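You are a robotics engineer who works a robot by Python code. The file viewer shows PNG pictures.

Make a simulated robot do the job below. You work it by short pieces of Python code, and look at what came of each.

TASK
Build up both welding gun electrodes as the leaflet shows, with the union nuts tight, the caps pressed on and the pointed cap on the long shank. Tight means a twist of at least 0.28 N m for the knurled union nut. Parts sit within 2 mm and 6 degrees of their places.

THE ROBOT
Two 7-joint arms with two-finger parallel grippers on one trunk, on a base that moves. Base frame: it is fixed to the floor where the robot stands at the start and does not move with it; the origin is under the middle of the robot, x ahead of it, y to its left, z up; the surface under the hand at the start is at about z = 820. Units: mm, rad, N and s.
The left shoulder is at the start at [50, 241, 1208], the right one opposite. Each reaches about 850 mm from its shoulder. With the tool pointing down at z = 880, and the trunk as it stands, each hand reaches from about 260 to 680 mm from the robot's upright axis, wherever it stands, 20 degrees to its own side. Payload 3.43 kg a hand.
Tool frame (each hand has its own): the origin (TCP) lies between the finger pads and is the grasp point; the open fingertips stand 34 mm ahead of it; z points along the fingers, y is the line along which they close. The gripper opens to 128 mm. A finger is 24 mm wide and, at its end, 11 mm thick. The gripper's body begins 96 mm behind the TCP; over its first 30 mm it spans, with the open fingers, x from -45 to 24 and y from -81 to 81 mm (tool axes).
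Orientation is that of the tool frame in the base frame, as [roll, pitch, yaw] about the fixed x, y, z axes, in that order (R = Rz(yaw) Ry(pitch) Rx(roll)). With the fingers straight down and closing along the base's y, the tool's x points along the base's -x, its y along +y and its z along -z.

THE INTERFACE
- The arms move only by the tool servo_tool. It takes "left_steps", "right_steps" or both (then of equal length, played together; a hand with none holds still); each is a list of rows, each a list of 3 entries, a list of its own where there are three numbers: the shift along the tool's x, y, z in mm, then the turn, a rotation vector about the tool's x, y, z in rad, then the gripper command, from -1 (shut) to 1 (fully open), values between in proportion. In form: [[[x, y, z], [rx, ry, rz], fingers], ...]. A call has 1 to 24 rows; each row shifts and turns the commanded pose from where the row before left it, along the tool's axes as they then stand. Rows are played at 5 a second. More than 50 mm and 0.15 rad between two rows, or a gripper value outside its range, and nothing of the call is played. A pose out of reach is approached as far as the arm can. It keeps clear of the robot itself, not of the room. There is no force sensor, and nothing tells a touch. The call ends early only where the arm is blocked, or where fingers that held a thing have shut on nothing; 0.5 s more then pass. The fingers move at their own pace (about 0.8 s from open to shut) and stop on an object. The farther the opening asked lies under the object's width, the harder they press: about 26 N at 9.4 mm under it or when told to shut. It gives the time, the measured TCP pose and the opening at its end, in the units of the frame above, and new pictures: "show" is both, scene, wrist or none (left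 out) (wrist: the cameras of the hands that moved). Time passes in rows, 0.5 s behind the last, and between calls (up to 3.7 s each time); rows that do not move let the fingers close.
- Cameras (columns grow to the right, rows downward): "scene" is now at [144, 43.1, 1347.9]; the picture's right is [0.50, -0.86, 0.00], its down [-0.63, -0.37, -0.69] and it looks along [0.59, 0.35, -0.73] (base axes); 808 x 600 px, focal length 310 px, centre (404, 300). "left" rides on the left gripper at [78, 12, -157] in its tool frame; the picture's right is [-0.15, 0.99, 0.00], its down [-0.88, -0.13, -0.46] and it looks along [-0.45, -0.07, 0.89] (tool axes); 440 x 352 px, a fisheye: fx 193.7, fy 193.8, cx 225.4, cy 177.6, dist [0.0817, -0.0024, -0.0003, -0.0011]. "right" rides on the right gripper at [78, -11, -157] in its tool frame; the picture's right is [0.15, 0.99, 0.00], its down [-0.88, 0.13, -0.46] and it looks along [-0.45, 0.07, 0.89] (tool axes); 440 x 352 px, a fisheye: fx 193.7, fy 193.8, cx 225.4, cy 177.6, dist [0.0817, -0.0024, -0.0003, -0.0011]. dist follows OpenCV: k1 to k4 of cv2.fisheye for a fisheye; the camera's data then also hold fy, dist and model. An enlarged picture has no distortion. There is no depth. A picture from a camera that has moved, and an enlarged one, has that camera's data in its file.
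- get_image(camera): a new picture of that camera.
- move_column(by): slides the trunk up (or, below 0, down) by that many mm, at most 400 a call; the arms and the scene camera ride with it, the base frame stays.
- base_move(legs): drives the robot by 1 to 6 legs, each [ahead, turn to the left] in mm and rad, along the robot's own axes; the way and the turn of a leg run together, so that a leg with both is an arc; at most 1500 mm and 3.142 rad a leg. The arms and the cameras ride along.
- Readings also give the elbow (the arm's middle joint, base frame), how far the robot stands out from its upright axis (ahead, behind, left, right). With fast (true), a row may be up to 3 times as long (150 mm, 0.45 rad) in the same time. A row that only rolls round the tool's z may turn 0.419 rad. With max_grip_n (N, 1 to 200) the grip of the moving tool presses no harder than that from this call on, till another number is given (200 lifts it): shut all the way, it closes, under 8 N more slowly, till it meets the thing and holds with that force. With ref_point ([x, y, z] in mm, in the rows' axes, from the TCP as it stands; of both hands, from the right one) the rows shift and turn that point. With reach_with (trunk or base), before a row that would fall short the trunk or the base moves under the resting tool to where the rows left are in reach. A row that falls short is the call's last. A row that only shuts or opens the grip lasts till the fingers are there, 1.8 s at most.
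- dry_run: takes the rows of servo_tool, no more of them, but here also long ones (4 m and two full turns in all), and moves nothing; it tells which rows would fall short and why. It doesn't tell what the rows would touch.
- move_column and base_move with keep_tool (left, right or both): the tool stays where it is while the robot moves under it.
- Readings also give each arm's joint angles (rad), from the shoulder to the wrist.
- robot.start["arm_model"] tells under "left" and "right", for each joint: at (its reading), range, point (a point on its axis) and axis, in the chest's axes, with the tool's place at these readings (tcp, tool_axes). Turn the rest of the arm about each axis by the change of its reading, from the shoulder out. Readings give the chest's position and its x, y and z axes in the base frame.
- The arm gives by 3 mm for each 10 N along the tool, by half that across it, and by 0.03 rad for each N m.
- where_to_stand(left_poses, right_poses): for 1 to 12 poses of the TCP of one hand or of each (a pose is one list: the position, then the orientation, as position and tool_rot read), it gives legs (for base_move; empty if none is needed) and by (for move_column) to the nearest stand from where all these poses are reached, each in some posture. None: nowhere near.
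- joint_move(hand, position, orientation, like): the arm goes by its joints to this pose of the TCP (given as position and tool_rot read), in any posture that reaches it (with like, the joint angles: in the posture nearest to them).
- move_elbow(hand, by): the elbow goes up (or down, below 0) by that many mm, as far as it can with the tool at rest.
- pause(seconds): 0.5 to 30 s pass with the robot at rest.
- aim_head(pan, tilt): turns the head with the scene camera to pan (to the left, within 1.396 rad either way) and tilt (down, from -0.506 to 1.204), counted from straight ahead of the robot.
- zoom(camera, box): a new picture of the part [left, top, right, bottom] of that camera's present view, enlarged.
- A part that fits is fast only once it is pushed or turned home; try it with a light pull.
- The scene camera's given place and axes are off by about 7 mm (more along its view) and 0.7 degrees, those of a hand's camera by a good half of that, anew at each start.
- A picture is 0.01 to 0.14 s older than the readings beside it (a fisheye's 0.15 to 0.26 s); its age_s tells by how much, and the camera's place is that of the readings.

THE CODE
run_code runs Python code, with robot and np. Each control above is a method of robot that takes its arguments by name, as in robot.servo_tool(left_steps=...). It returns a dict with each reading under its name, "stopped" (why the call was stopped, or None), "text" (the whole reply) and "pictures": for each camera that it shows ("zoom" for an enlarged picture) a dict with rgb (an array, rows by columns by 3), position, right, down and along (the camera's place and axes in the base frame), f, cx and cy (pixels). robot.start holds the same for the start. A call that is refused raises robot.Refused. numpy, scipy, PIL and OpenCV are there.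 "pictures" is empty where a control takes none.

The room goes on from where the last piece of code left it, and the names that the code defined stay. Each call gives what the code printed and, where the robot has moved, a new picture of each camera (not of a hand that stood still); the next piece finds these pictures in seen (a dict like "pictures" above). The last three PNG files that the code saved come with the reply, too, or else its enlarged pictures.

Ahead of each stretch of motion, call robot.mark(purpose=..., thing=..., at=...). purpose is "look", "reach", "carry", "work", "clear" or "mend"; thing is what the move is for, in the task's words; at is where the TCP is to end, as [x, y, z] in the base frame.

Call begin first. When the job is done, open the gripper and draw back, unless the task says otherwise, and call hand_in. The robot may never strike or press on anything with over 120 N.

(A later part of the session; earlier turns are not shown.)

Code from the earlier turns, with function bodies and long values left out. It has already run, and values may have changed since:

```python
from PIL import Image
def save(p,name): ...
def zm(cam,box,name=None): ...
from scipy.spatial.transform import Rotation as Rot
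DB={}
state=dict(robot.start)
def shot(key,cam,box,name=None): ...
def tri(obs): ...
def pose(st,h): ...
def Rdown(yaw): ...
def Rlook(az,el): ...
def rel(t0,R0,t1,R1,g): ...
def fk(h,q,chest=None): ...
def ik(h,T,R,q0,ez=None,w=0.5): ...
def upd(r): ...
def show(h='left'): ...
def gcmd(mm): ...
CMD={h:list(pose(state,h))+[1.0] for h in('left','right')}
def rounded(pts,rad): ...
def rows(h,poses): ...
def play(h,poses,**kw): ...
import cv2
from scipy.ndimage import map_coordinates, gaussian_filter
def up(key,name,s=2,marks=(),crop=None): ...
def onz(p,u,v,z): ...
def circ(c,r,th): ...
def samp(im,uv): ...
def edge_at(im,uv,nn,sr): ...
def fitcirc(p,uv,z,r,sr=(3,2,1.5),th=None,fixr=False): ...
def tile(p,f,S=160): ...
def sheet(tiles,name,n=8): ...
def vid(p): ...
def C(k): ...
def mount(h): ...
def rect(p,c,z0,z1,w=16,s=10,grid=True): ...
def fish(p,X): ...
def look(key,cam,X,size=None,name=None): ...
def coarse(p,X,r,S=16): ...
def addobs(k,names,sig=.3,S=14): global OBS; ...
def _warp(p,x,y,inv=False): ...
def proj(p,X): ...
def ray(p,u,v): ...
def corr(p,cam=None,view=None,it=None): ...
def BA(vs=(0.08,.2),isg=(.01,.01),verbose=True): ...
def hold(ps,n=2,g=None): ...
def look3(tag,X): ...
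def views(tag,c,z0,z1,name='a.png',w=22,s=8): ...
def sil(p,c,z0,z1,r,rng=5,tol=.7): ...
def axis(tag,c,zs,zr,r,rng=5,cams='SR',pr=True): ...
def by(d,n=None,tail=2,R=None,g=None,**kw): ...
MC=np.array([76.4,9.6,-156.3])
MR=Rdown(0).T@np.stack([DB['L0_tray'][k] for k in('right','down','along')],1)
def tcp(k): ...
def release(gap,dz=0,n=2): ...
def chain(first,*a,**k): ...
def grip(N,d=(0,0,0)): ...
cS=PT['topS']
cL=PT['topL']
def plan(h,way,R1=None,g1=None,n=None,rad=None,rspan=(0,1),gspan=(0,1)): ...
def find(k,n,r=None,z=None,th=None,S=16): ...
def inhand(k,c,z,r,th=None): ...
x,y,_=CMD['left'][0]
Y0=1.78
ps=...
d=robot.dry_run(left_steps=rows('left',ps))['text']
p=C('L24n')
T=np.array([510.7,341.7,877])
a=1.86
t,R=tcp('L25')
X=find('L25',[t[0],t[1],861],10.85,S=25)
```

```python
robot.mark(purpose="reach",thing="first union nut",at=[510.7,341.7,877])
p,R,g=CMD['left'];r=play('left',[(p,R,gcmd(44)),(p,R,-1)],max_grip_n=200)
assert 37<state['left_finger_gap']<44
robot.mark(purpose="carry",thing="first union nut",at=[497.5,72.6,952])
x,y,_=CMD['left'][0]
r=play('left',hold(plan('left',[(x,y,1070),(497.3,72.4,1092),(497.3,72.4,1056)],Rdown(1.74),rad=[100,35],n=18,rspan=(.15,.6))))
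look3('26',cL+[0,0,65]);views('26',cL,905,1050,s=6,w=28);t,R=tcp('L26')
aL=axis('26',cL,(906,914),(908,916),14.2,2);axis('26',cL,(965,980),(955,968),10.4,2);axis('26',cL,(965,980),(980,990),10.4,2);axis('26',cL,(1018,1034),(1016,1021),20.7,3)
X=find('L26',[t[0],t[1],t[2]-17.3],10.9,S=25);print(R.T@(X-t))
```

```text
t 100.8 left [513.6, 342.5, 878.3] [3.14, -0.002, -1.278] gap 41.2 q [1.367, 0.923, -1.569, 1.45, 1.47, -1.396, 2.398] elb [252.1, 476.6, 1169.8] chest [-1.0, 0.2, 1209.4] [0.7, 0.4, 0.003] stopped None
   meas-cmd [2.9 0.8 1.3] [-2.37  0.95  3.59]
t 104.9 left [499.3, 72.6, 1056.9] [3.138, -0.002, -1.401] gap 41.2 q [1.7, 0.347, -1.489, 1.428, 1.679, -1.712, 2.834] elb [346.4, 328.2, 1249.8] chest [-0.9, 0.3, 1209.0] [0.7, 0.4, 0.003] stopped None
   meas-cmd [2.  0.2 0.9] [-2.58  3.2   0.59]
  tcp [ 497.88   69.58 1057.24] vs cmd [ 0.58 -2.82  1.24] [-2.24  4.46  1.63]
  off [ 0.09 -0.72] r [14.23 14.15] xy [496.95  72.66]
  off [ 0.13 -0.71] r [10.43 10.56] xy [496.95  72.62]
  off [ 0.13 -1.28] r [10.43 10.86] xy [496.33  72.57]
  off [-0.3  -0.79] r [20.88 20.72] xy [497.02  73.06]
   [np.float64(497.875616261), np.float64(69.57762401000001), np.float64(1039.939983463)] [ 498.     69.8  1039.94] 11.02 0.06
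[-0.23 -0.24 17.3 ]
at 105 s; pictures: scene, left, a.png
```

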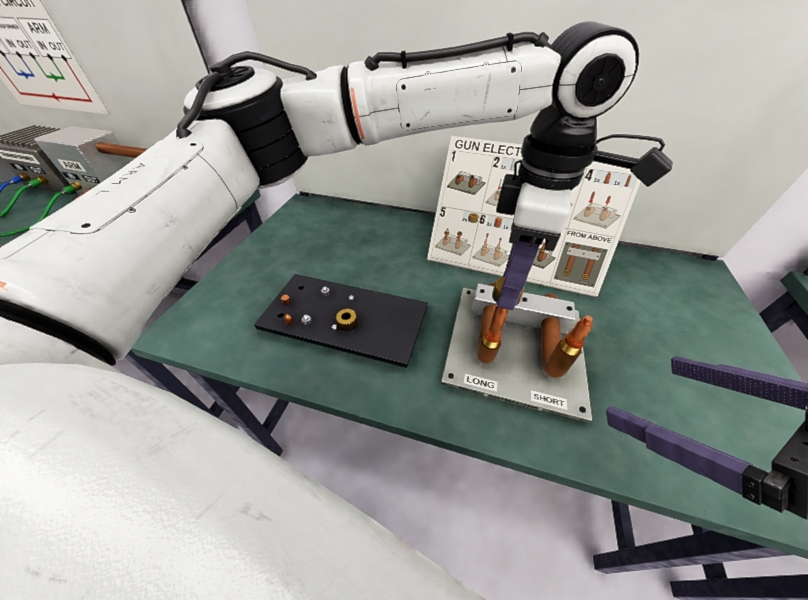

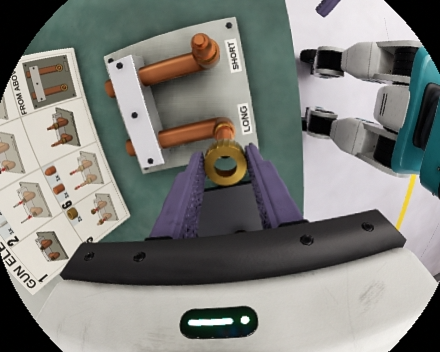

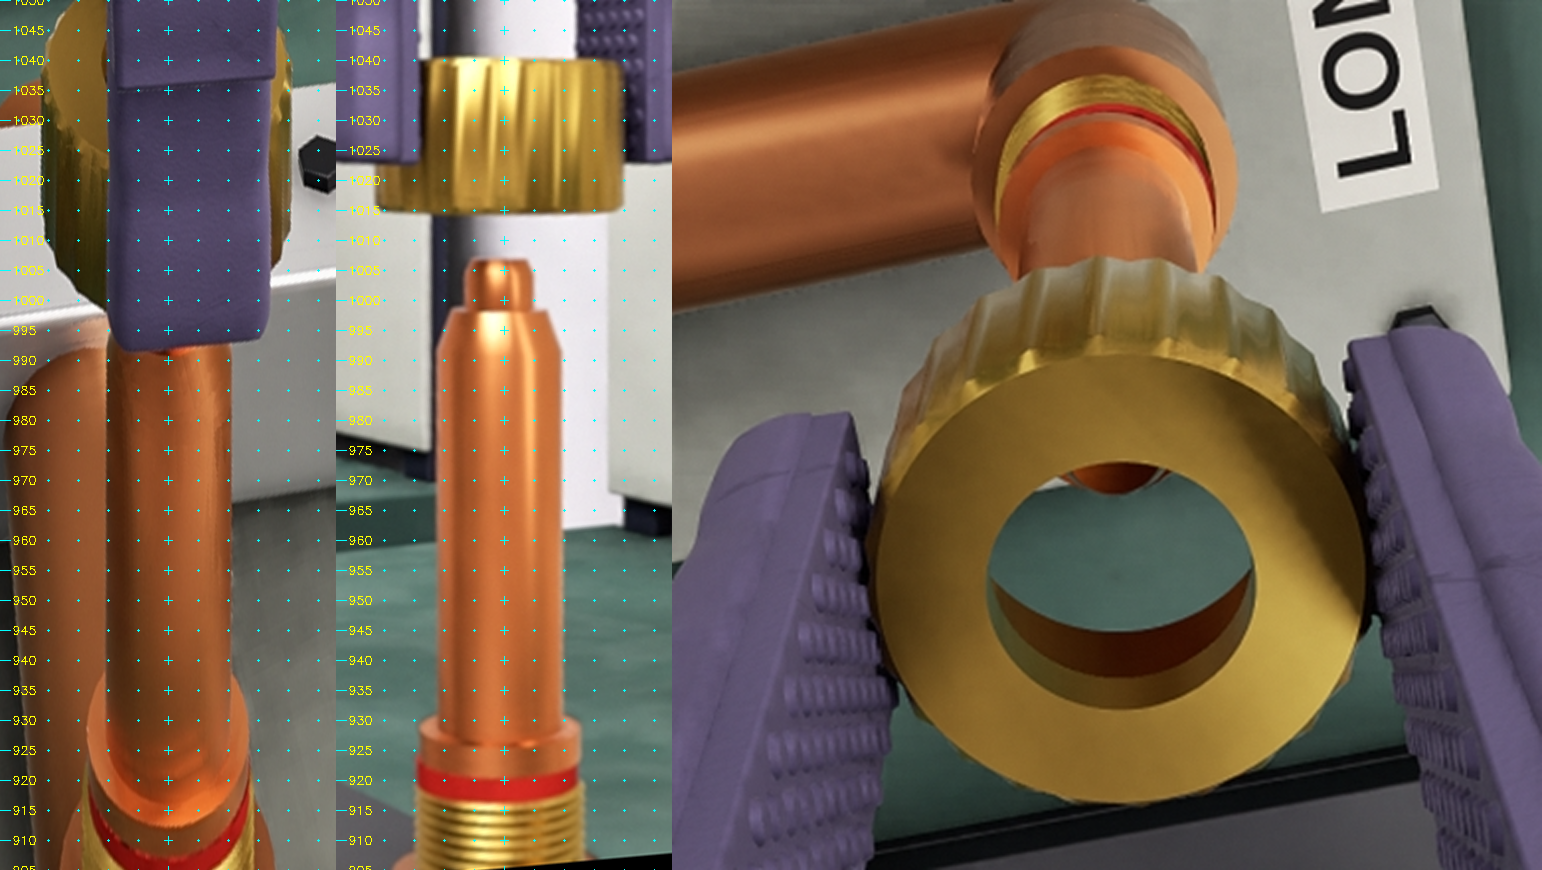

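```python
r=by([-.6,-.5,-84],11)
look3('27',cL+[0,0,30]);views('27',cL,890,1015,s=6,w=28);t,R=tcp('L27')
aL=axis('27',cL,(885,897),(908,916),14.2,2);aL=axis('27',cL,(885,897),(893,902),17.9,2);t1=axis('27',cL,(933,950),(932,935),20.8,3)
```

```text
t 107.6 left [497.6, 72.6, 973.7] [3.138, -0.002, -1.401] gap 41.2 q [1.571, 0.363, -1.571, 1.468, 1.574, -1.571, 2.847] elb [348.7, 332.1, 1208.6] chest [-1.0, 0.2, 1209.6] [0.7, 0.4, 0.003] stopped None
   meas-cmd [0.9 0.7 1.7] [-2.58  3.2   0.59]
  tcp [497.13  70.29 972.67] vs cmd [ 0.43 -1.61  0.67] [-1.64  2.59 -0.5 ]
  off [ 0.95 -0.52] r [13.73 14.14] xy [496.87  71.8 ]
  off [-0.13 -0.52] r [17.92 17.77] xy [497.24  72.9 ]
  off [-0.38 -1.15] r [20.57 20.9 ] xy [496.65  73.11]
at 108 s; pictures: scene, left, a.png
```

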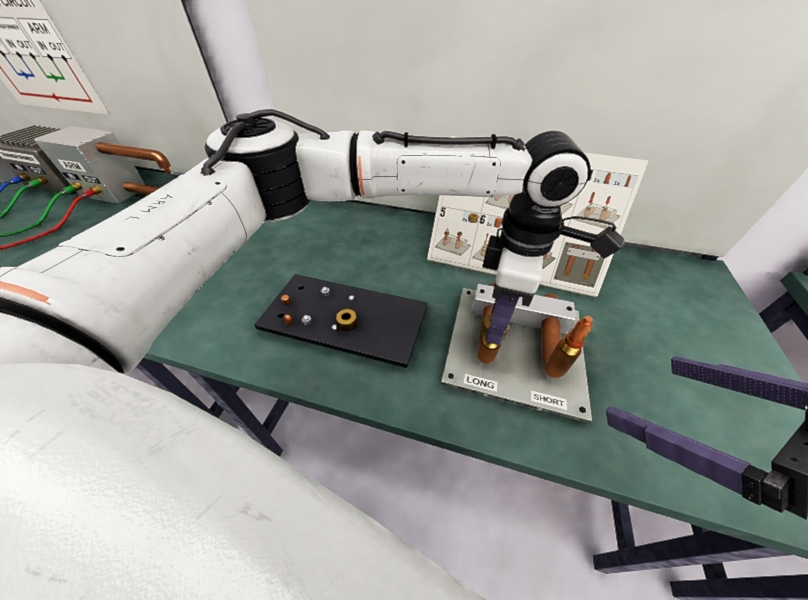

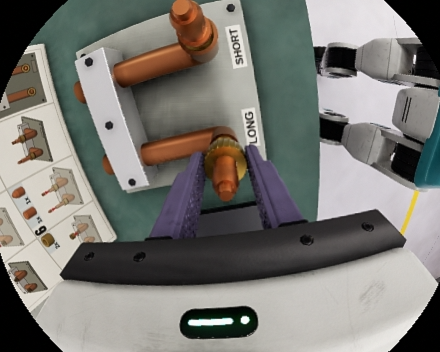

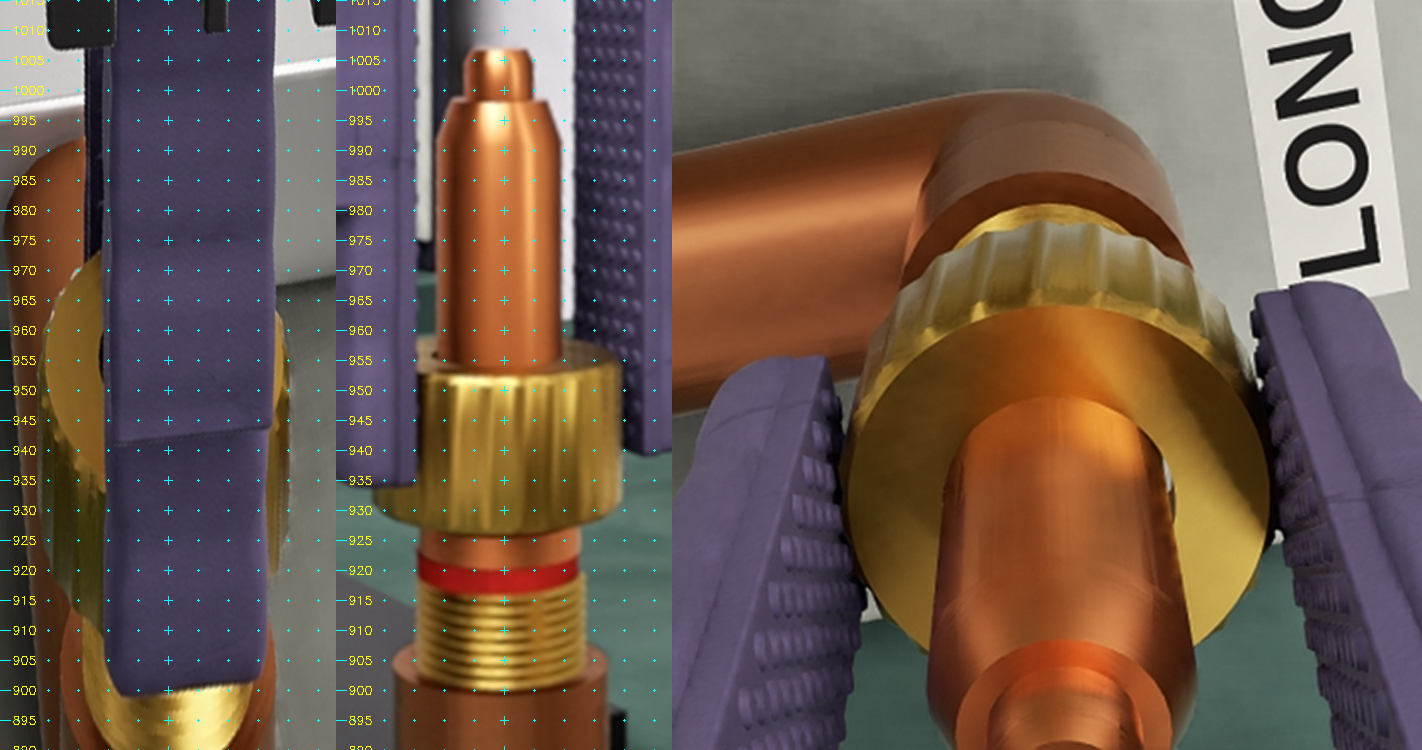

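```python
r=by([.4,-.45,-16],6)
look3('28',cL+[0,0,30]);views('28',cL,890,1015,s=6,w=28);t,R=tcp('L28')
aL=axis('28',cL,(875,885),(893,902),17.9,2);t1=axis('28',cL,(917,934),(916,919),20.8,3)
```

```text
t 109.3 left [498.6, 73.4, 958.9] [3.138, -0.002, -1.401] gap 40.8 q [1.548, 0.361, -1.578, 1.464, 1.555, -1.552, 2.843] elb [347.7, 333.5, 1200.6] chest [-1.2, 0.1, 1209.6] [0.7, 0.4, 0.003] stopped None
   meas-cmd [1.5  1.95 2.9 ] [-2.58  3.2   0.59]
  tcp [498.07  69.49 960.94] vs cmd [ 0.97 -1.96  4.94] [-3.54  2.64  0.09]
  off [-0.07 -0.54] r [17.9  17.72] xy [497.21  72.84]
  off [ 0.63 -0.43] r [20.35 20.56] xy [497.07  72.13]
at 109 s; pictures: scene, left, a.png
```

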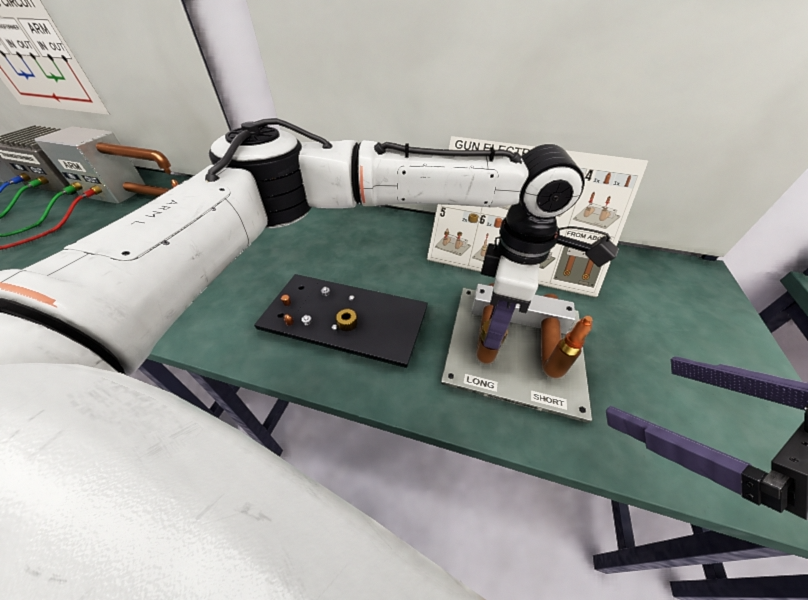

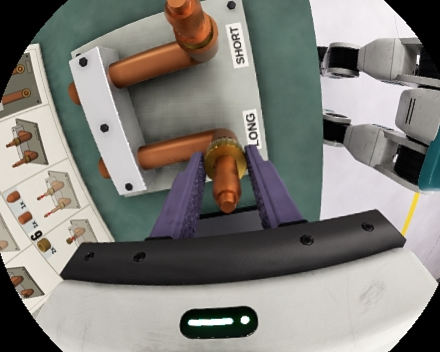

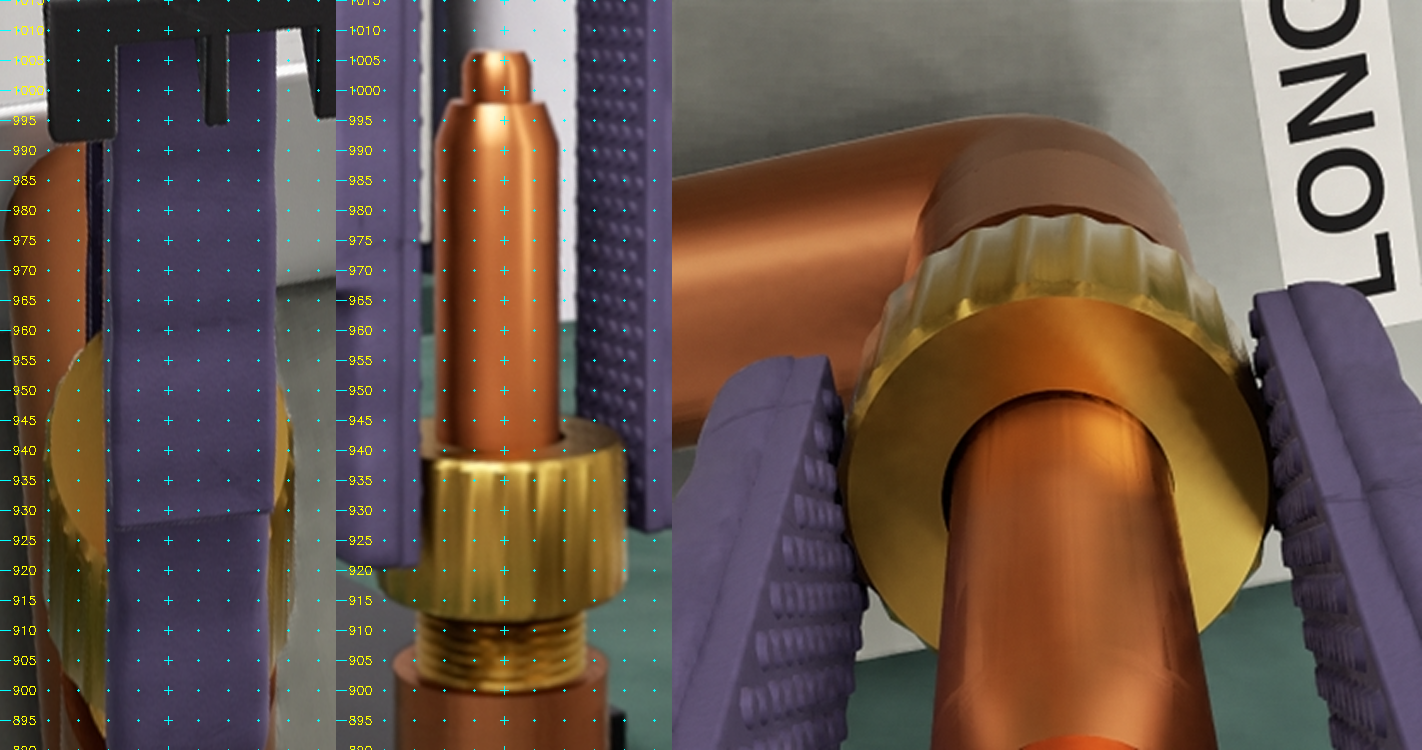

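```python
ims=[rect(C(k),cL,895,965,26,9)[0] for k in('S28','R27','R28')]
Image.fromarray(np.hstack(ims)).save('a.png')
Image.fromarray(np.hstack([up(k,None,2,crop=(60,80,400,420)) for k in('L27','L28')])).save('b.png')
for k in('L26','L27','L28'):
    t,R=tcp(k);X=find(k,[t[0],t[1],t[2]-17.3],20,S=12,th=np.linspace(1.74+1.2,1.74+5.1,70));print(R.T@(X-t))
    X=find(k,X,11,S=2,th=np.linspace(1.74+1.7,1.74+4.6,50));print(R.T@(X-t))
```

```text
tcp [ 497.88   69.58 1057.24] vs cmd [  0.78  -1.87 101.24] [-2.24  4.46  1.63]
   [np.float64(497.875616261), np.float64(69.57762401000001), np.float64(1039.939983463)] [ 498.     69.82 1039.94] 19.91 0.1
[-0.24 -0.25 17.3 ]
   [ 498.     69.82 1039.94] [ 498.01   69.81 1039.94] 11.02 0.04
[-0.23 -0.26 17.3 ]
  tcp [497.13  70.29 972.67] vs cmd [ 0.03 -1.16 16.67] [-1.64  2.59 -0.5 ]
   [np.float64(497.125659805), np.float64(70.28636659599998), np.float64(955.3702330899999)] [497.3   70.54 955.37] 19.92 0.08
[-0.24 -0.26 17.3 ]
   [497.3   70.54 955.37] [497.58  70.   955.37] 10.72 0.16
[ 0.33 -0.44 17.3 ]
  tcp [498.07  69.49 960.94] vs cmd [ 0.97 -1.96  4.94] [-3.54  2.64  0.09]
   [np.float64(498.07485467299995), np.float64(69.48658092599999), np.float64(943.6359882410001)] [498.34  68.85 943.64] 19.83 0.09
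[ 0.62 -0.21 17.3 ]
   [498.34  68.85 943.64] [498.34  68.82 943.64] 10.98 0.05
[ 0.64 -0.21 17.3 ]
at 109 s; pictures: a.png, b.png
```

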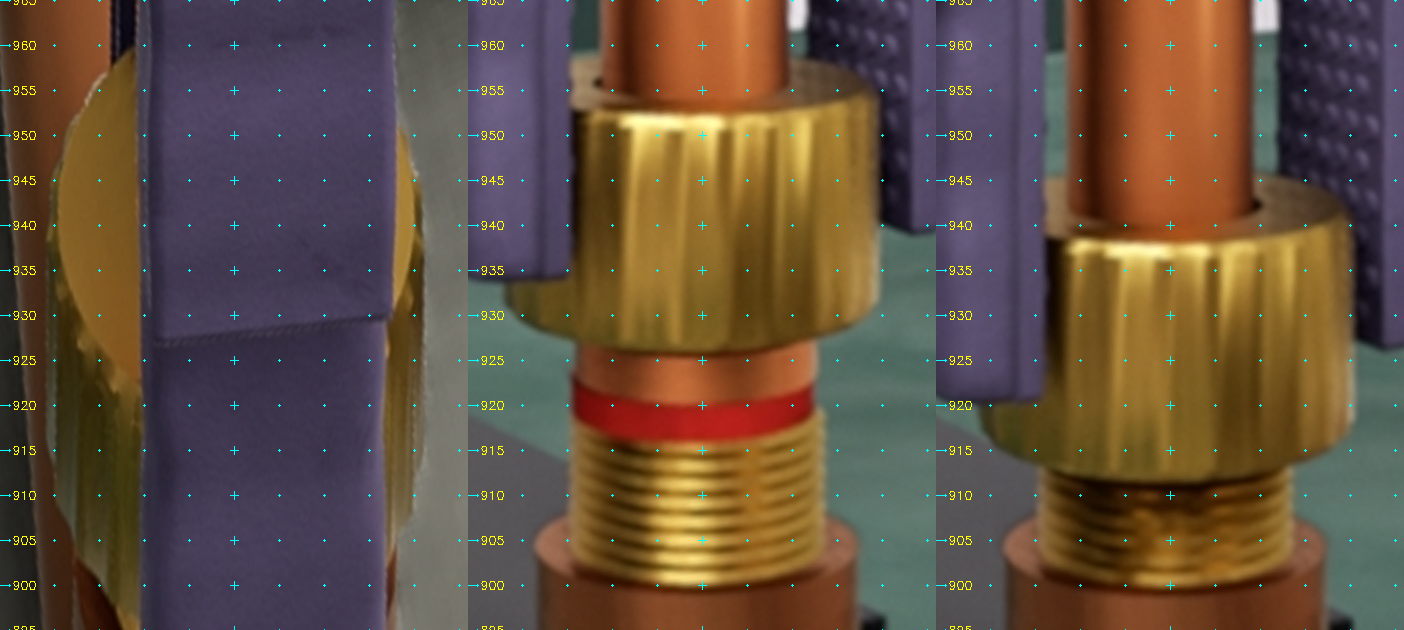

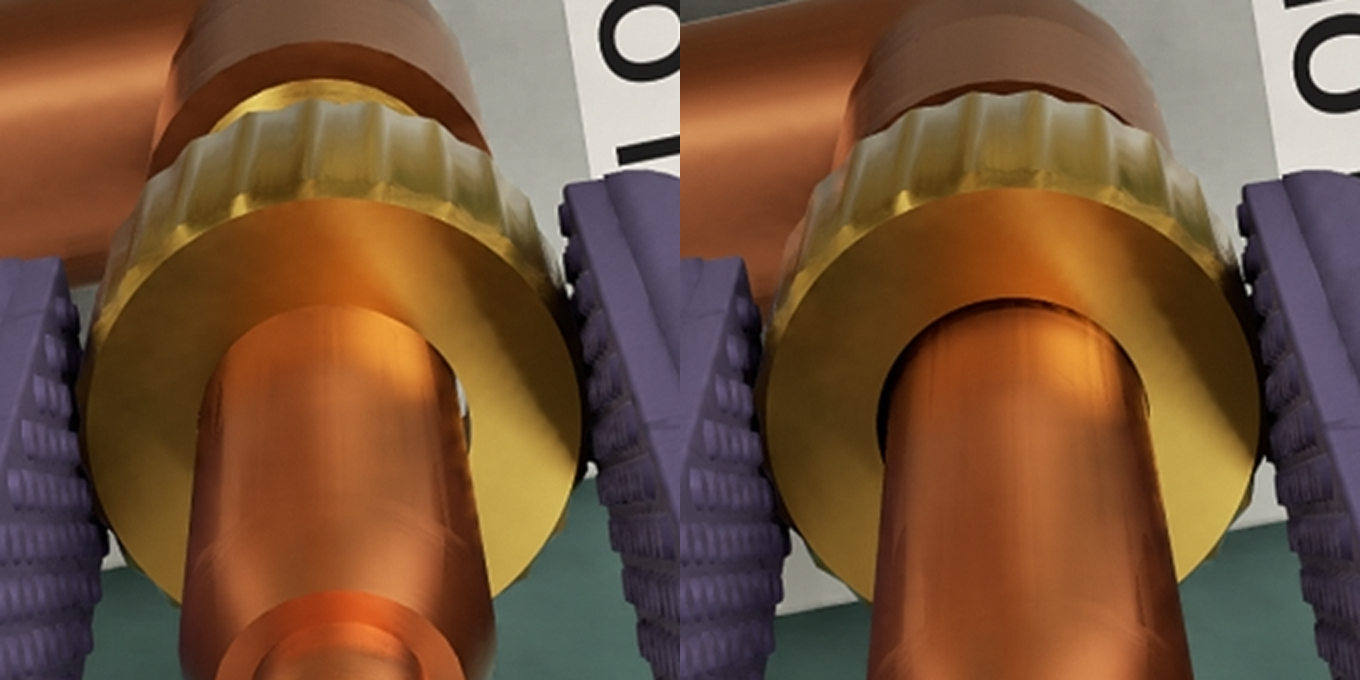

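```python
def screw(ang,dz,ref=(0,0),wmax=.33,tail=2,g=None,dxy=(0,0)):
    p0,R0,g0=CMD['left'];g=g0 if g is None else g;ref=np.array([*ref,0.]);c0=p0+R0@ref
    n=int(np.ceil(abs(ang)/wmax))+1;v=np.ones(n);v[0]=v[-1]=.5;S=np.cumsum(v)/v.sum();ps=[]
    for s in S:
        R=Rot.from_euler('z',ang*s).as_matrix()@R0;ps.append((c0-R@ref+np.array([*dxy,dz])*s,R,g))
    ps=hold(ps,tail)
    try: return play('left',ps)
    except robot.Refused as e:
        print('refused:',e);return play('left',ps,fast=True)
robot.mark(purpose="work",thing="first union nut",at=[497.2,71.5,950])
r=screw(-np.pi,-1.2,(.6,0))
look3('29',cL+[0,0,30]);t,R=tcp('L29')
def nutview(tags,c,name='a.png'):
    ims=[rect(C('R'+k),c,c[2]-25,c[2]+45,26,8)[0] for k in tags[-2:]]+[cv2.resize(DB['L'+tags[-1]]['rgb'][80:420,60:400],(560,560),interpolation=cv2.INTER_CUBIC)]
    Image.fromarray(np.hstack(ims)).save(name)
nutview(['28','29'],cL)
def nut_in_hand(k):
    t,R=tcp(k);yaw=np.arctan2(-R[1,0],-R[0,0])
    X=find(k,np.array([t[0],t[1],t[2]-17.3]),19.9,S=12,th=np.linspace(yaw+1.2,yaw+5.1,70));print('  in hand',R.T@(X-t));return (R.T@(X-t))[:2]
nut_in_hand('L29')
```

```text
t 112.0 left [497.9, 72.8, 959.7] [-3.141, -0.004, 1.746] gap 40.8 q [1.557, 0.358, -1.592, 1.464, 1.56, -1.546, -0.29] elb [345.8, 329.0, 1204.2] chest [-0.0, 0.0, 1208.3] [0.7, 0.4, 0.003] stopped None
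   meas-cmd [0.6  2.53 4.9 ] [3.84 1.27 6.  ]
  tcp [502.13  72.29 958.98] vs cmd [4.83 2.03 4.18] [3.88 3.   6.5 ]
  tcp [502.13  72.29 958.98] vs cmd [4.83 2.03 4.18] [3.88 3.   6.5 ]
   [502.13  72.29 941.68] [501.72  72.97 941.68] 19.85 0.06
  in hand [ 0.66 -0.25 17.3 ]
at 112 s; pictures: scene, left, a.png
```

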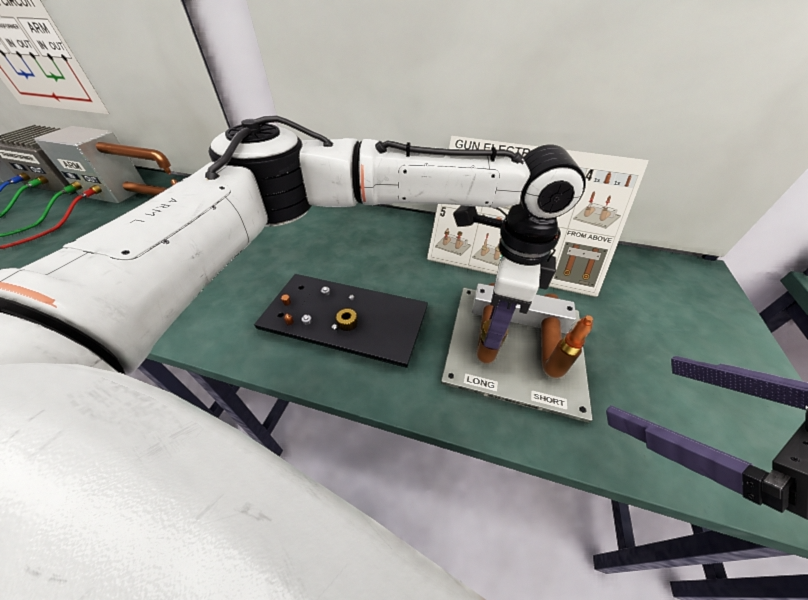

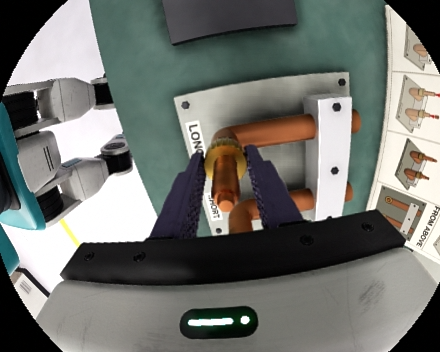

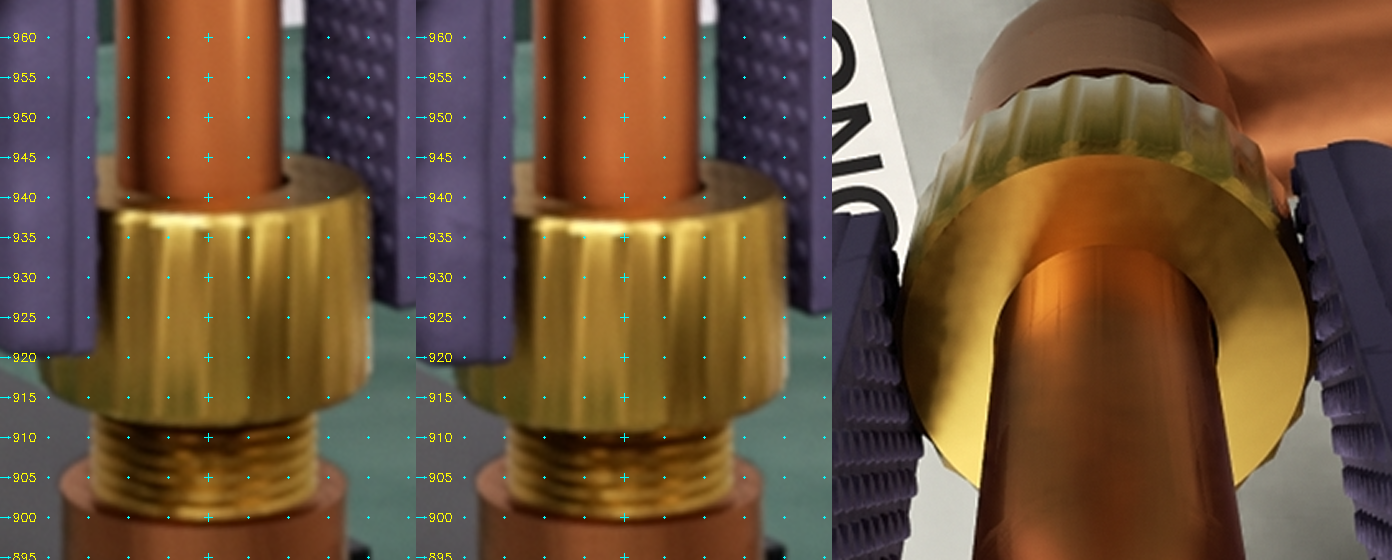

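```python
r=screw(-2.6,0,(.6,0))
look3('30',cL+[0,0,30]);nut_in_hand('L30');nutview(['29','30'],cL)
def knurl(k,ref):
    p=C(k);q=DB[k];R=np.stack([q[a] for a in('right','down','along')],1)@MR.T;t=q['position']-R@MC
    th=np.radians(np.linspace(-65,65,780));z=np.linspace(14,44,120)
    TH,Z=np.meshgrid(th,z);X=np.stack([ref[0]+20.5*np.cos(TH),ref[1]+20.5*np.sin(TH),Z],-1)@R.T+t
    uv=proj(p,X).astype(np.float32)-.5
    return cv2.remap(p['rgb'],uv[...,0],uv[...,1],cv2.INTER_CUBIC)
Image.fromarray(np.vstack([knurl(k,(.64,-.22)) for k in('L28','L29','L30')])).save('b.png')
def zprof(k,c,z0,z1):
    im=rect(C(k),c,z0,z1,5,10,False)[0].astype(float).mean(1);g=np.linalg.norm(np.gradient(gaussian_filter(im,(1.5,0)),axis=0),axis=1)
    z=z1-(np.arange(len(g))+.5)/10;return z,g
def zedge(k,c,z0,z1):
    z,g=zprof(k,c,z0,z1);j=np.argmax(g);m=np.abs(z-z[j])<.6;w=np.clip(g-.5*g[j],0,None)*m;return (w*z).sum()/w.sum()
for k in('R28','R29','R30'): print(k,zedge(k,cL,1003,1010),zedge(k,cL,935,940.5),zedge(k,cL,898.5,900.4))
p=C('L26');t,R=tcp('L26');s_=440/870
for v,rr in[(709,10.95),(677,10.95),(631,14.5),(631,15.5)]:
    o,d=ray(p,(1122-672)*s_,v*s_);o=R.T@(o-t);d=R.T@d;print(o+d*(-.24-rr-o[0])/d[0])
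```

```text
t 114.4 left [499.8, 73.0, 958.1] [-3.141, 0.0, -0.861] gap 40.9 q [1.548, 0.361, -1.585, 1.47, 1.55, -1.546, -2.892] elb [347.0, 331.2, 1203.5] chest [0.2, 0.4, 1208.7] [0.7, 0.4, 0.003] stopped None
   meas-cmd [2.99 1.69 3.3 ] [ 0.39 -0.45 -1.  ]
  tcp [499.22  68.23 957.24] vs cmd [ 2.41 -3.08  2.44] [-1.03 -4.28 -0.47]
   [499.22  68.23 939.94] [499.94  67.84 939.94] 19.86 0.04
  in hand [ 0.71 -0.25 17.3 ]
R28 1006.230511362726 937.9433978959573 899.8687466239364
R29 1006.4140772048789 937.0828608118987 900.0065867667986
R30 1006.5314103077908 936.1009881600158 899.9560109049484
  tcp [ 497.88   69.58 1057.24] vs cmd [  1.07  -1.74 102.44] [  -3.39    3.74 -539.96]
[-11.19  -1.77  17.56]
[-11.19  -1.69  23.61]
[-14.74  -1.96  40.58]
[-15.74  -2.08  42.74]
at 114 s; pictures: scene, left, a.png, b.png
```

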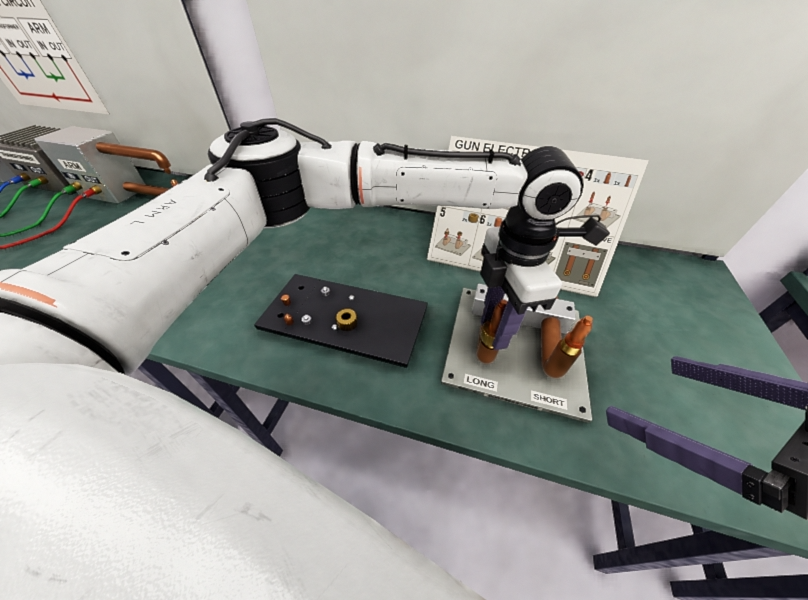

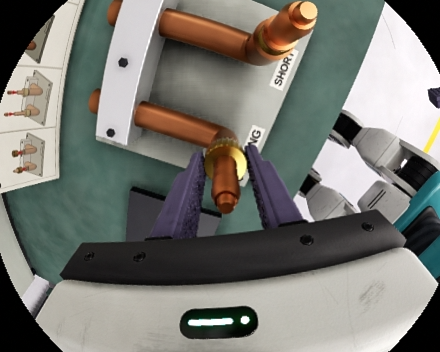

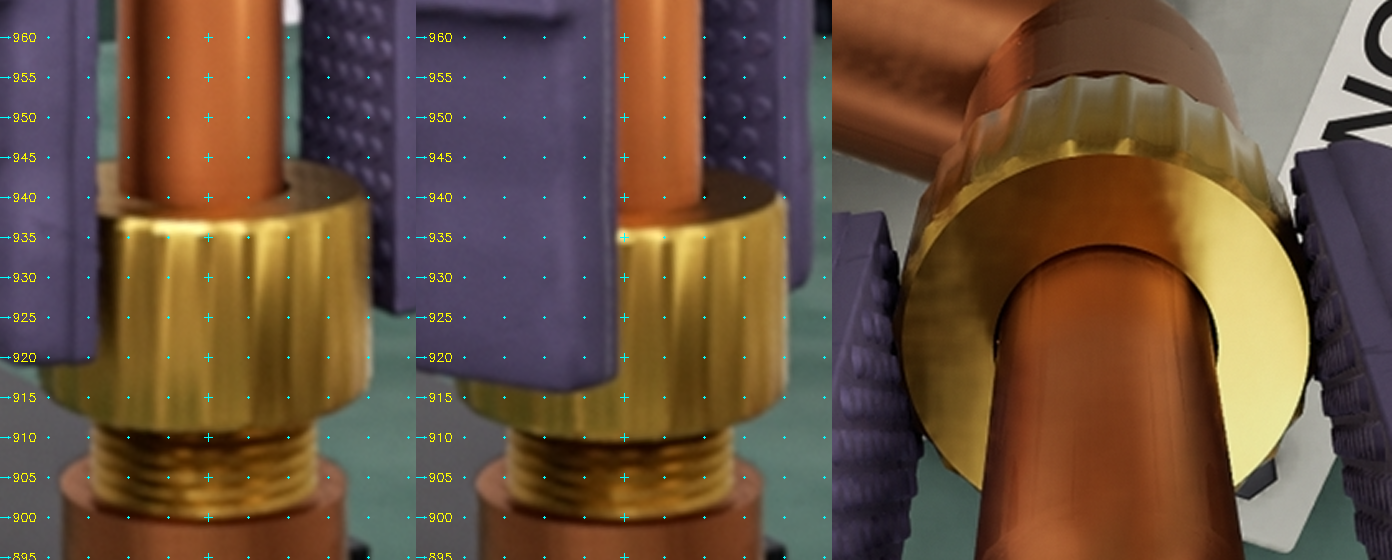

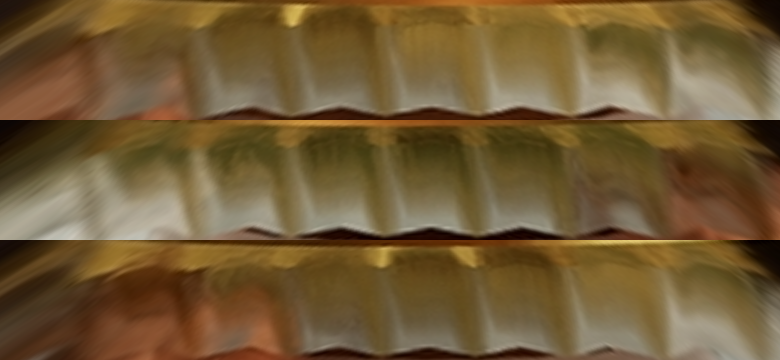

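```python
def rewind(ang,T):
    p0,R0,g0=CMD['left'];T=np.array(T,float);g=gcmd(54)
    ps=[(p0,R0,g)]
    n=int(np.ceil(abs(ang)/.4))+1;v=np.ones(n);v[0]=v[-1]=.5;S=np.cumsum(v)/v.sum()
    ps+=[(p0+(T-p0)*s,Rot.from_euler('z',ang*s).as_matrix()@R0,g) for s in S]
    return play('left',hold(ps,2))
print(CMD['left'][0])
r=rewind(5.74,(497.3,71.8,954.8))
shot('L31','left',[188,118,261,191]);look('R31','right',cL+[0,0,30])
def nut_in_hand(k,dz=17.3):
    t,R=tcp(k);yaw=np.arctan2(-R[1,0],-R[0,0]);p=C(k);th=np.linspace(yaw+1.2,yaw+5.1,70)
    X=np.array([t[0],t[1],t[2]-dz]);f=fitcirc(p,coarse(p,X,19.9,14),X[2],19.9,sr=(2.5,1.5),th=th)
    X=p['position']+(f['c']-p['position'])*19.9/f['r']
    print('  in hand',R.T@(f['c']-t),round(f['r'],2),round(f['rms'],2),'by size',R.T@(X-t));return (R.T@(f['c']-t))[:2]
nut_in_hand('L31',15.7);nutview(['30','31'],cL)
for k in('R30','R31'): print(k,zedge(k,cL,1003,1010),zedge(k,cL,933,940.5),zedge(k,cL,898.5,901))
```

```text
[496.81  71.31 954.8 ]
t 118.7 left [497.9, 71.7, 956.3] [3.141, 0.003, -1.403] gap 54.0 q [1.539, 0.36, -1.578, 1.468, 1.543, -1.553, 2.85] elb [346.4, 332.6, 1199.6] chest [0.4, 0.2, 1208.8] [0.7, 0.4, 0.003] stopped None
   meas-cmd [ 0.6 -0.1  1.5] [2.86 1.09 0.19]
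  tcp [497.3   69.19 956.27] vs cmd [ 0.   -2.61  1.47] [0.97 1.01 2.07]
  in hand [ 0.4  -0.99 15.7 ] 19.92 0.07 by size [ 0.46 -0.98 15.57]
R30 1006.5314103077908 936.1009903602591 900.0132507522349
R31 1006.3981166710535 936.1770765863746 900.0661279116139
at 119 s; pictures: scene, left, a.png
```

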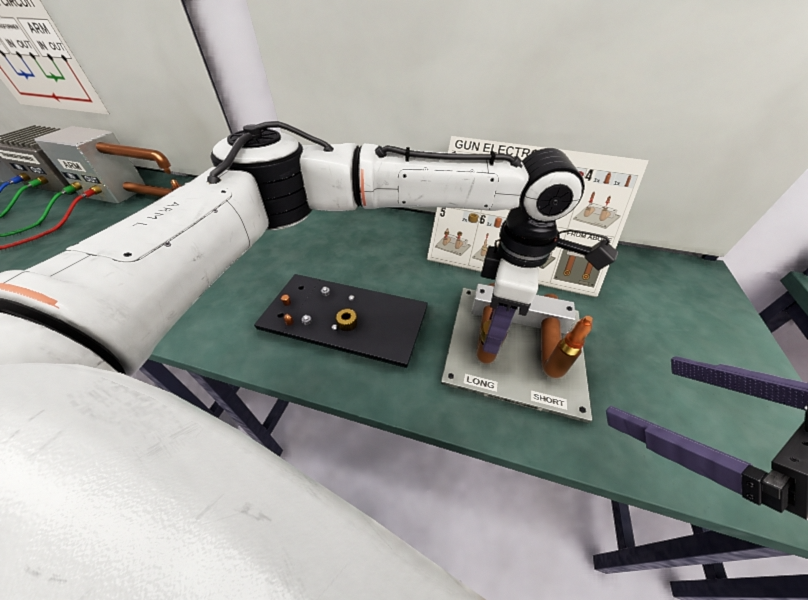

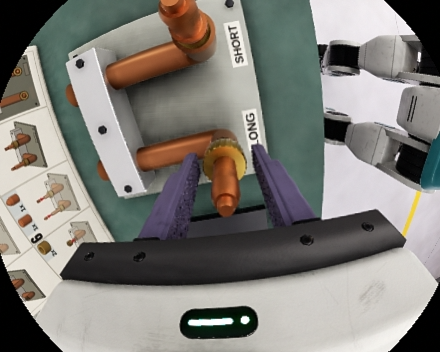

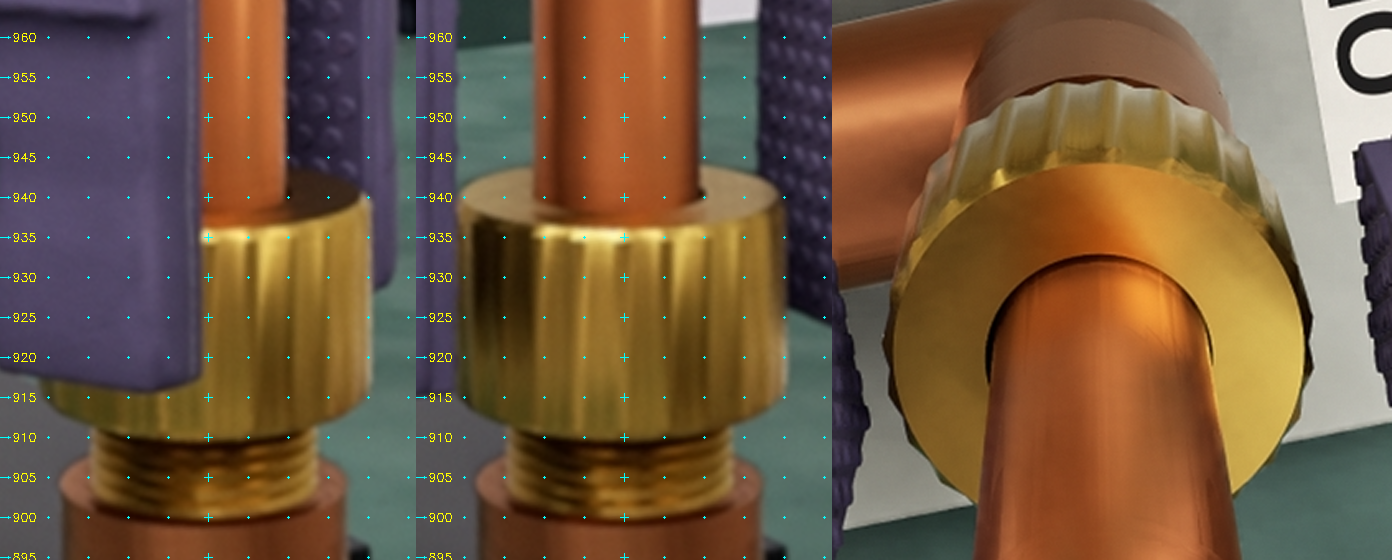

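```python
def lag():
    t,R=pose(state,'left');return Rot.from_matrix(R@CMD['left'][1].T).as_rotvec()[2]*1000
p,R,g=CMD['left'];r=play('left',[(p+[.7,-.2,0],R,-1)])
shot('L32','left',[188,118,261,191]);ref=nut_in_hand('L32',15.7);ks=['L32']
for i in range(3):
    r=screw(-5.74/3,-.62,(ref[0],0),tail=0,wmax=.39)
    k=f'33_{i}';shot('L'+k,'left',[188,118,261,191]);look('R'+k,'right',cL+[0,0,30]);ks.append('L'+k)
    print('lag',lag())
    if lag()>13 or r['stopped']: break
nut_in_hand('L'+k,15.7);nutview(['31',k],cL)
Image.fromarray(np.vstack([knurl(q,ref) for q in ks])).save('b.png')
for q in('R31','R'+k): print(q,zedge(q,cL,931,940.5),zedge(q,cL,898.5,901))
```

```text
t 119.8 left [499.7, 72.9, 955.7] [-3.14, 0.003, -1.403] gap 40.7 q [1.539, 0.36, -1.578, 1.466, 1.543, -1.553, 2.847] elb [346.4, 332.6, 1199.6] chest [0.4, 0.2, 1208.8] [0.7, 0.4, 0.003] stopped None
   meas-cmd [1.7 1.3 0.9] [ 3.22 -1.07  0.18]
  tcp [498.    69.54 955.74] vs cmd [ 0.   -2.06  0.94] [3.25 1.65 0.9 ]
  in hand [ 0.5  -0.24 15.7 ] 19.91 0.06 by size [ 0.52 -0.24 15.65]
t 121.4 left [498.8, 72.7, 955.8] [-3.14, 0.004, 2.968] gap 40.7 q [1.536, 0.361, -1.576, 1.471, 1.538, -1.55, 0.935] elb [350.5, 333.1, 1197.4] chest [0.2, 0.5, 1208.8] [0.7, 0.4, 0.003] stopped None
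   meas-cmd [0.23 1.68 1.62] [-2.26 -3.66  1.33]
lag 1.3301459665382558
t 123.0 left [497.6, 71.6, 956.4] [-3.141, -0.002, 1.048] gap 40.1 q [1.56, 0.356, -1.606, 1.468, 1.564, -1.534, -0.979] elb [342.8, 328.1, 1203.7] chest [-1.4, -0.4, 1206.7] [0.7, 0.4, 0.003] stopped None
   meas-cmd [-0.24  0.92  2.84] [ 2.03 -0.48 -5.33]
lag -5.332738745858086
t 124.6 left [498.4, 73.9, 954.7] [-3.14, 0.002, -0.864] gap 40.1 q [1.546, 0.361, -1.593, 1.47, 1.552, -1.541, -2.899] elb [349.1, 331.8, 1201.5] chest [-0.7, 0.4, 1209.2] [0.7, 0.4, 0.003] stopped None
   meas-cmd [0.64 2.41 1.76] [ 2.55  0.09 -4.  ]
lag -4.001590474740986
  tcp [497.56  68.5  955.55] vs cmd [-0.2  -2.98  2.61] [-0.93  0.18 -4.33]
  in hand [ 2.04 -0.27 15.7 ] 19.92 0.06 by size [ 2.1  -0.27 15.57]
R31 936.1770765863746 900.0661279116139
R33_2 934.3474731690703 899.0379226069551
at 125 s; pictures: scene, left, a.png, b.png
```

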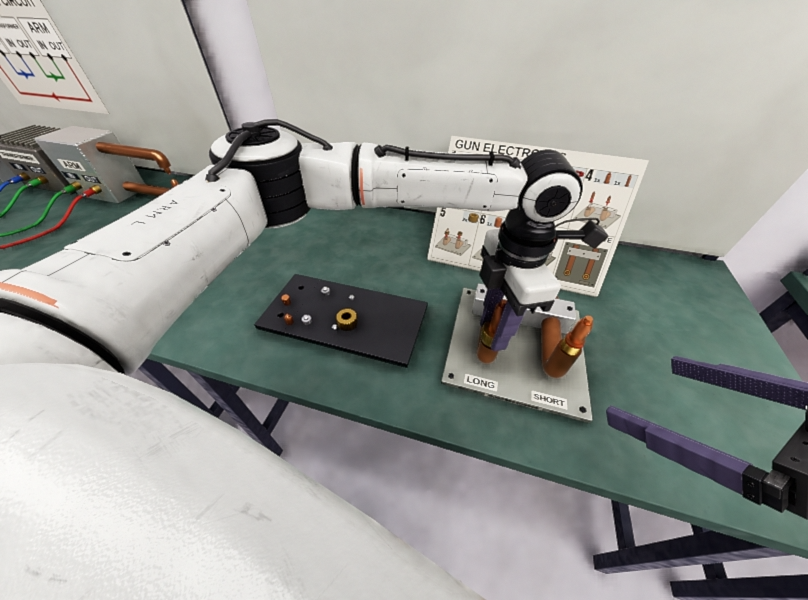

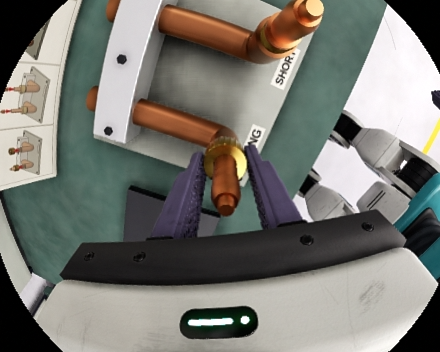

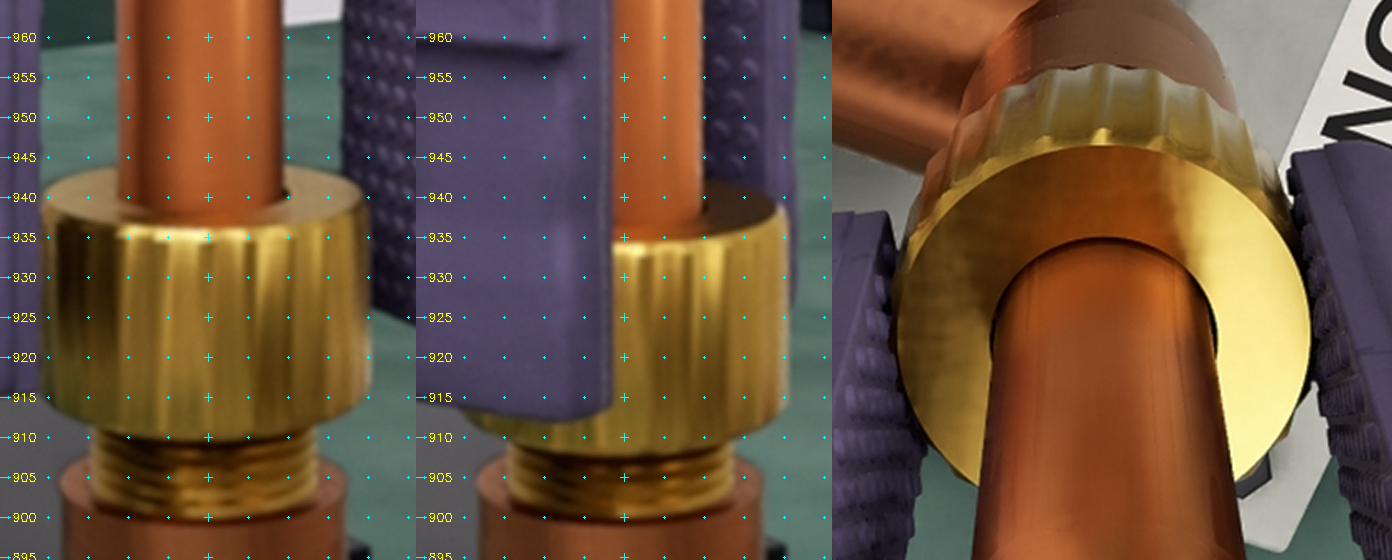

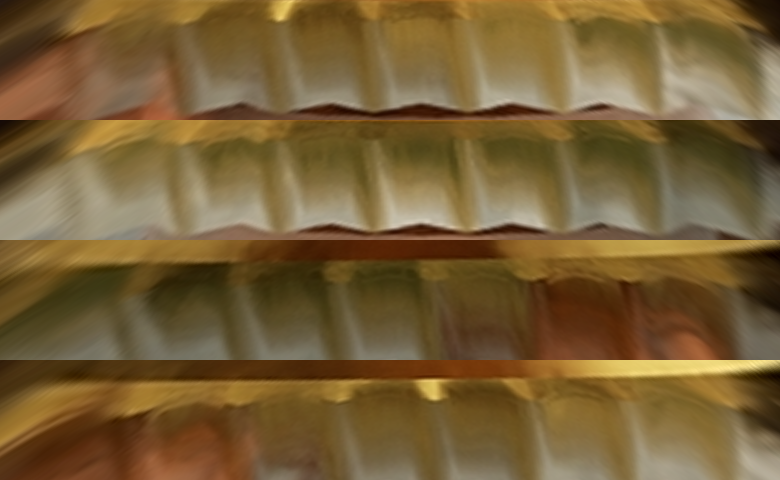

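```python
def stroke(tag,c,T,parts=(2.87,2.87),ztop=None):
    r=rewind(Yst-yawc[0],T);yawc[0]=Yst
    shot('L'+tag,'left',[188,118,261,191]);look('R'+tag,'right',c+[0,0,30]);e=nut_in_hand('L'+tag,15.7)-[.2,-.24]
    assert np.linalg.norm(e)<3
    p,R,g=CMD['left'];r=play('left',[(p+R@np.r_[e,0]*.8,R,-1)])
    shot('L'+tag+'g','left',[188,118,261,191]);ref=nut_in_hand('L'+tag+'g',15.7);ks=['L'+tag+'g']
    for i,a in enumerate(parts):
        r=screw(-a,-a/np.pi,(ref[0],0),tail=0,wmax=.32);yawc[0]-=a
        k=f'{tag}_{i}';shot('L'+k,'left',[188,118,261,191]);look('R'+k,'right',c+[0,0,30]);ks.append('L'+k)
        print('lag',lag());nut_in_hand('L'+k,15.7)
        if lag()>12 or r['stopped']: break
    nutview([tag,k],c)
    Image.fromarray(np.vstack([knurl(q,ref) for q in ks])).save('b.png')
    for q in['R'+tag]+['R'+x[1:] for x in ks[1:]]: print(q,zedge(q,c,c[2]+8,c[2]+21),zedge(q,c,c[2]-21,c[2]-19))
Yst=1.74;yawc=[-4.0]
stroke('34',cL,(497.9,71.6,953))
```

```text
t 128.9 left [498.7, 72.7, 954.7] [3.137, 0.002, -1.4] gap 54.1 q [1.534, 0.356, -1.574, 1.461, 1.543, -1.553, 2.847] elb [347.3, 332.1, 1195.7] chest [-0.4, 0.0, 1209.0] [0.7, 0.4, 0.003] stopped None
   meas-cmd [0.8 1.1 1.7] [1.2  4.86 3.19]
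  tcp [498.39  68.16 955.14] vs cmd [ 0.49 -3.44  2.14] [0.32 4.25 3.29]
  in hand [-0.07 -0.54 15.7 ] 19.85 0.08 by size [-0.24 -0.56 16.08]
t 130.1 left [498.7, 72.6, 954.6] [3.137, 0.002, -1.4] gap 39.8 q [1.534, 0.356, -1.574, 1.461, 1.541, -1.553, 2.847] elb [347.3, 332.1, 1195.7] chest [-0.4, 0.0, 1209.0] [0.7, 0.4, 0.003] stopped None
   meas-cmd [0.6  0.74 1.6 ] [1.2  4.86 3.19]
  tcp [498.5   68.07 955.02] vs cmd [ 0.4  -3.79  2.02] [0.23 3.97 2.54]
  in hand [-0.19 -0.25 15.7 ] 19.91 0.08 by size [-0.16 -0.24 15.64]
t 132.5 left [499.0, 74.0, 953.1] [3.138, 0.002, 2.01] gap 39.8 q [1.557, 0.365, -1.609, 1.477, 1.559, -1.524, -0.021] elb [344.7, 331.2, 1203.0] chest [-0.3, 0.1, 1209.0] [0.7, 0.4, 0.003] stopped None
   meas-cmd [1.01 1.79 1.01] [-0.28 -4.1   0.  ]
lag 0.0035926535895293384
  tcp [499.25  74.22 953.04] vs cmd [1.26 2.01 0.95] [ 0.13 -2.65 -2.42]
  in hand [-0.15 -0.26 15.7 ] 19.91 0.05 by size [-0.1  -0.25 15.6 ]
t 134.8 left [499.0, 72.5, 952.4] [3.139, 0.002, -0.862] gap 39.8 q [1.55, 0.358, -1.6, 1.463, 1.559, -1.532, -2.899] elb [348.1, 331.2, 1200.6] chest [0.6, 1.5, 1207.5] [0.7, 0.4, 0.003] stopped None
   meas-cmd [0.81 0.6  1.23] [-0.17  3.27 -2.  ]
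lag -1.9974055594353113
  tcp [500.09  68.1  953.87] vs cmd [ 1.9  -3.79  2.7 ] [-0.49  2.45 -2.56]
  in hand [-0.16 -0.24 15.7 ] 19.92 0.06 by size [-0.08 -0.23 15.51]
R34 934.5054128826089 900.2327810490144
R34_0 933.074145244452 899.7221468046375
R34_1 932.3666406823035 899.0546248638414
at 135 s; pictures: scene, a.png, b.png
```

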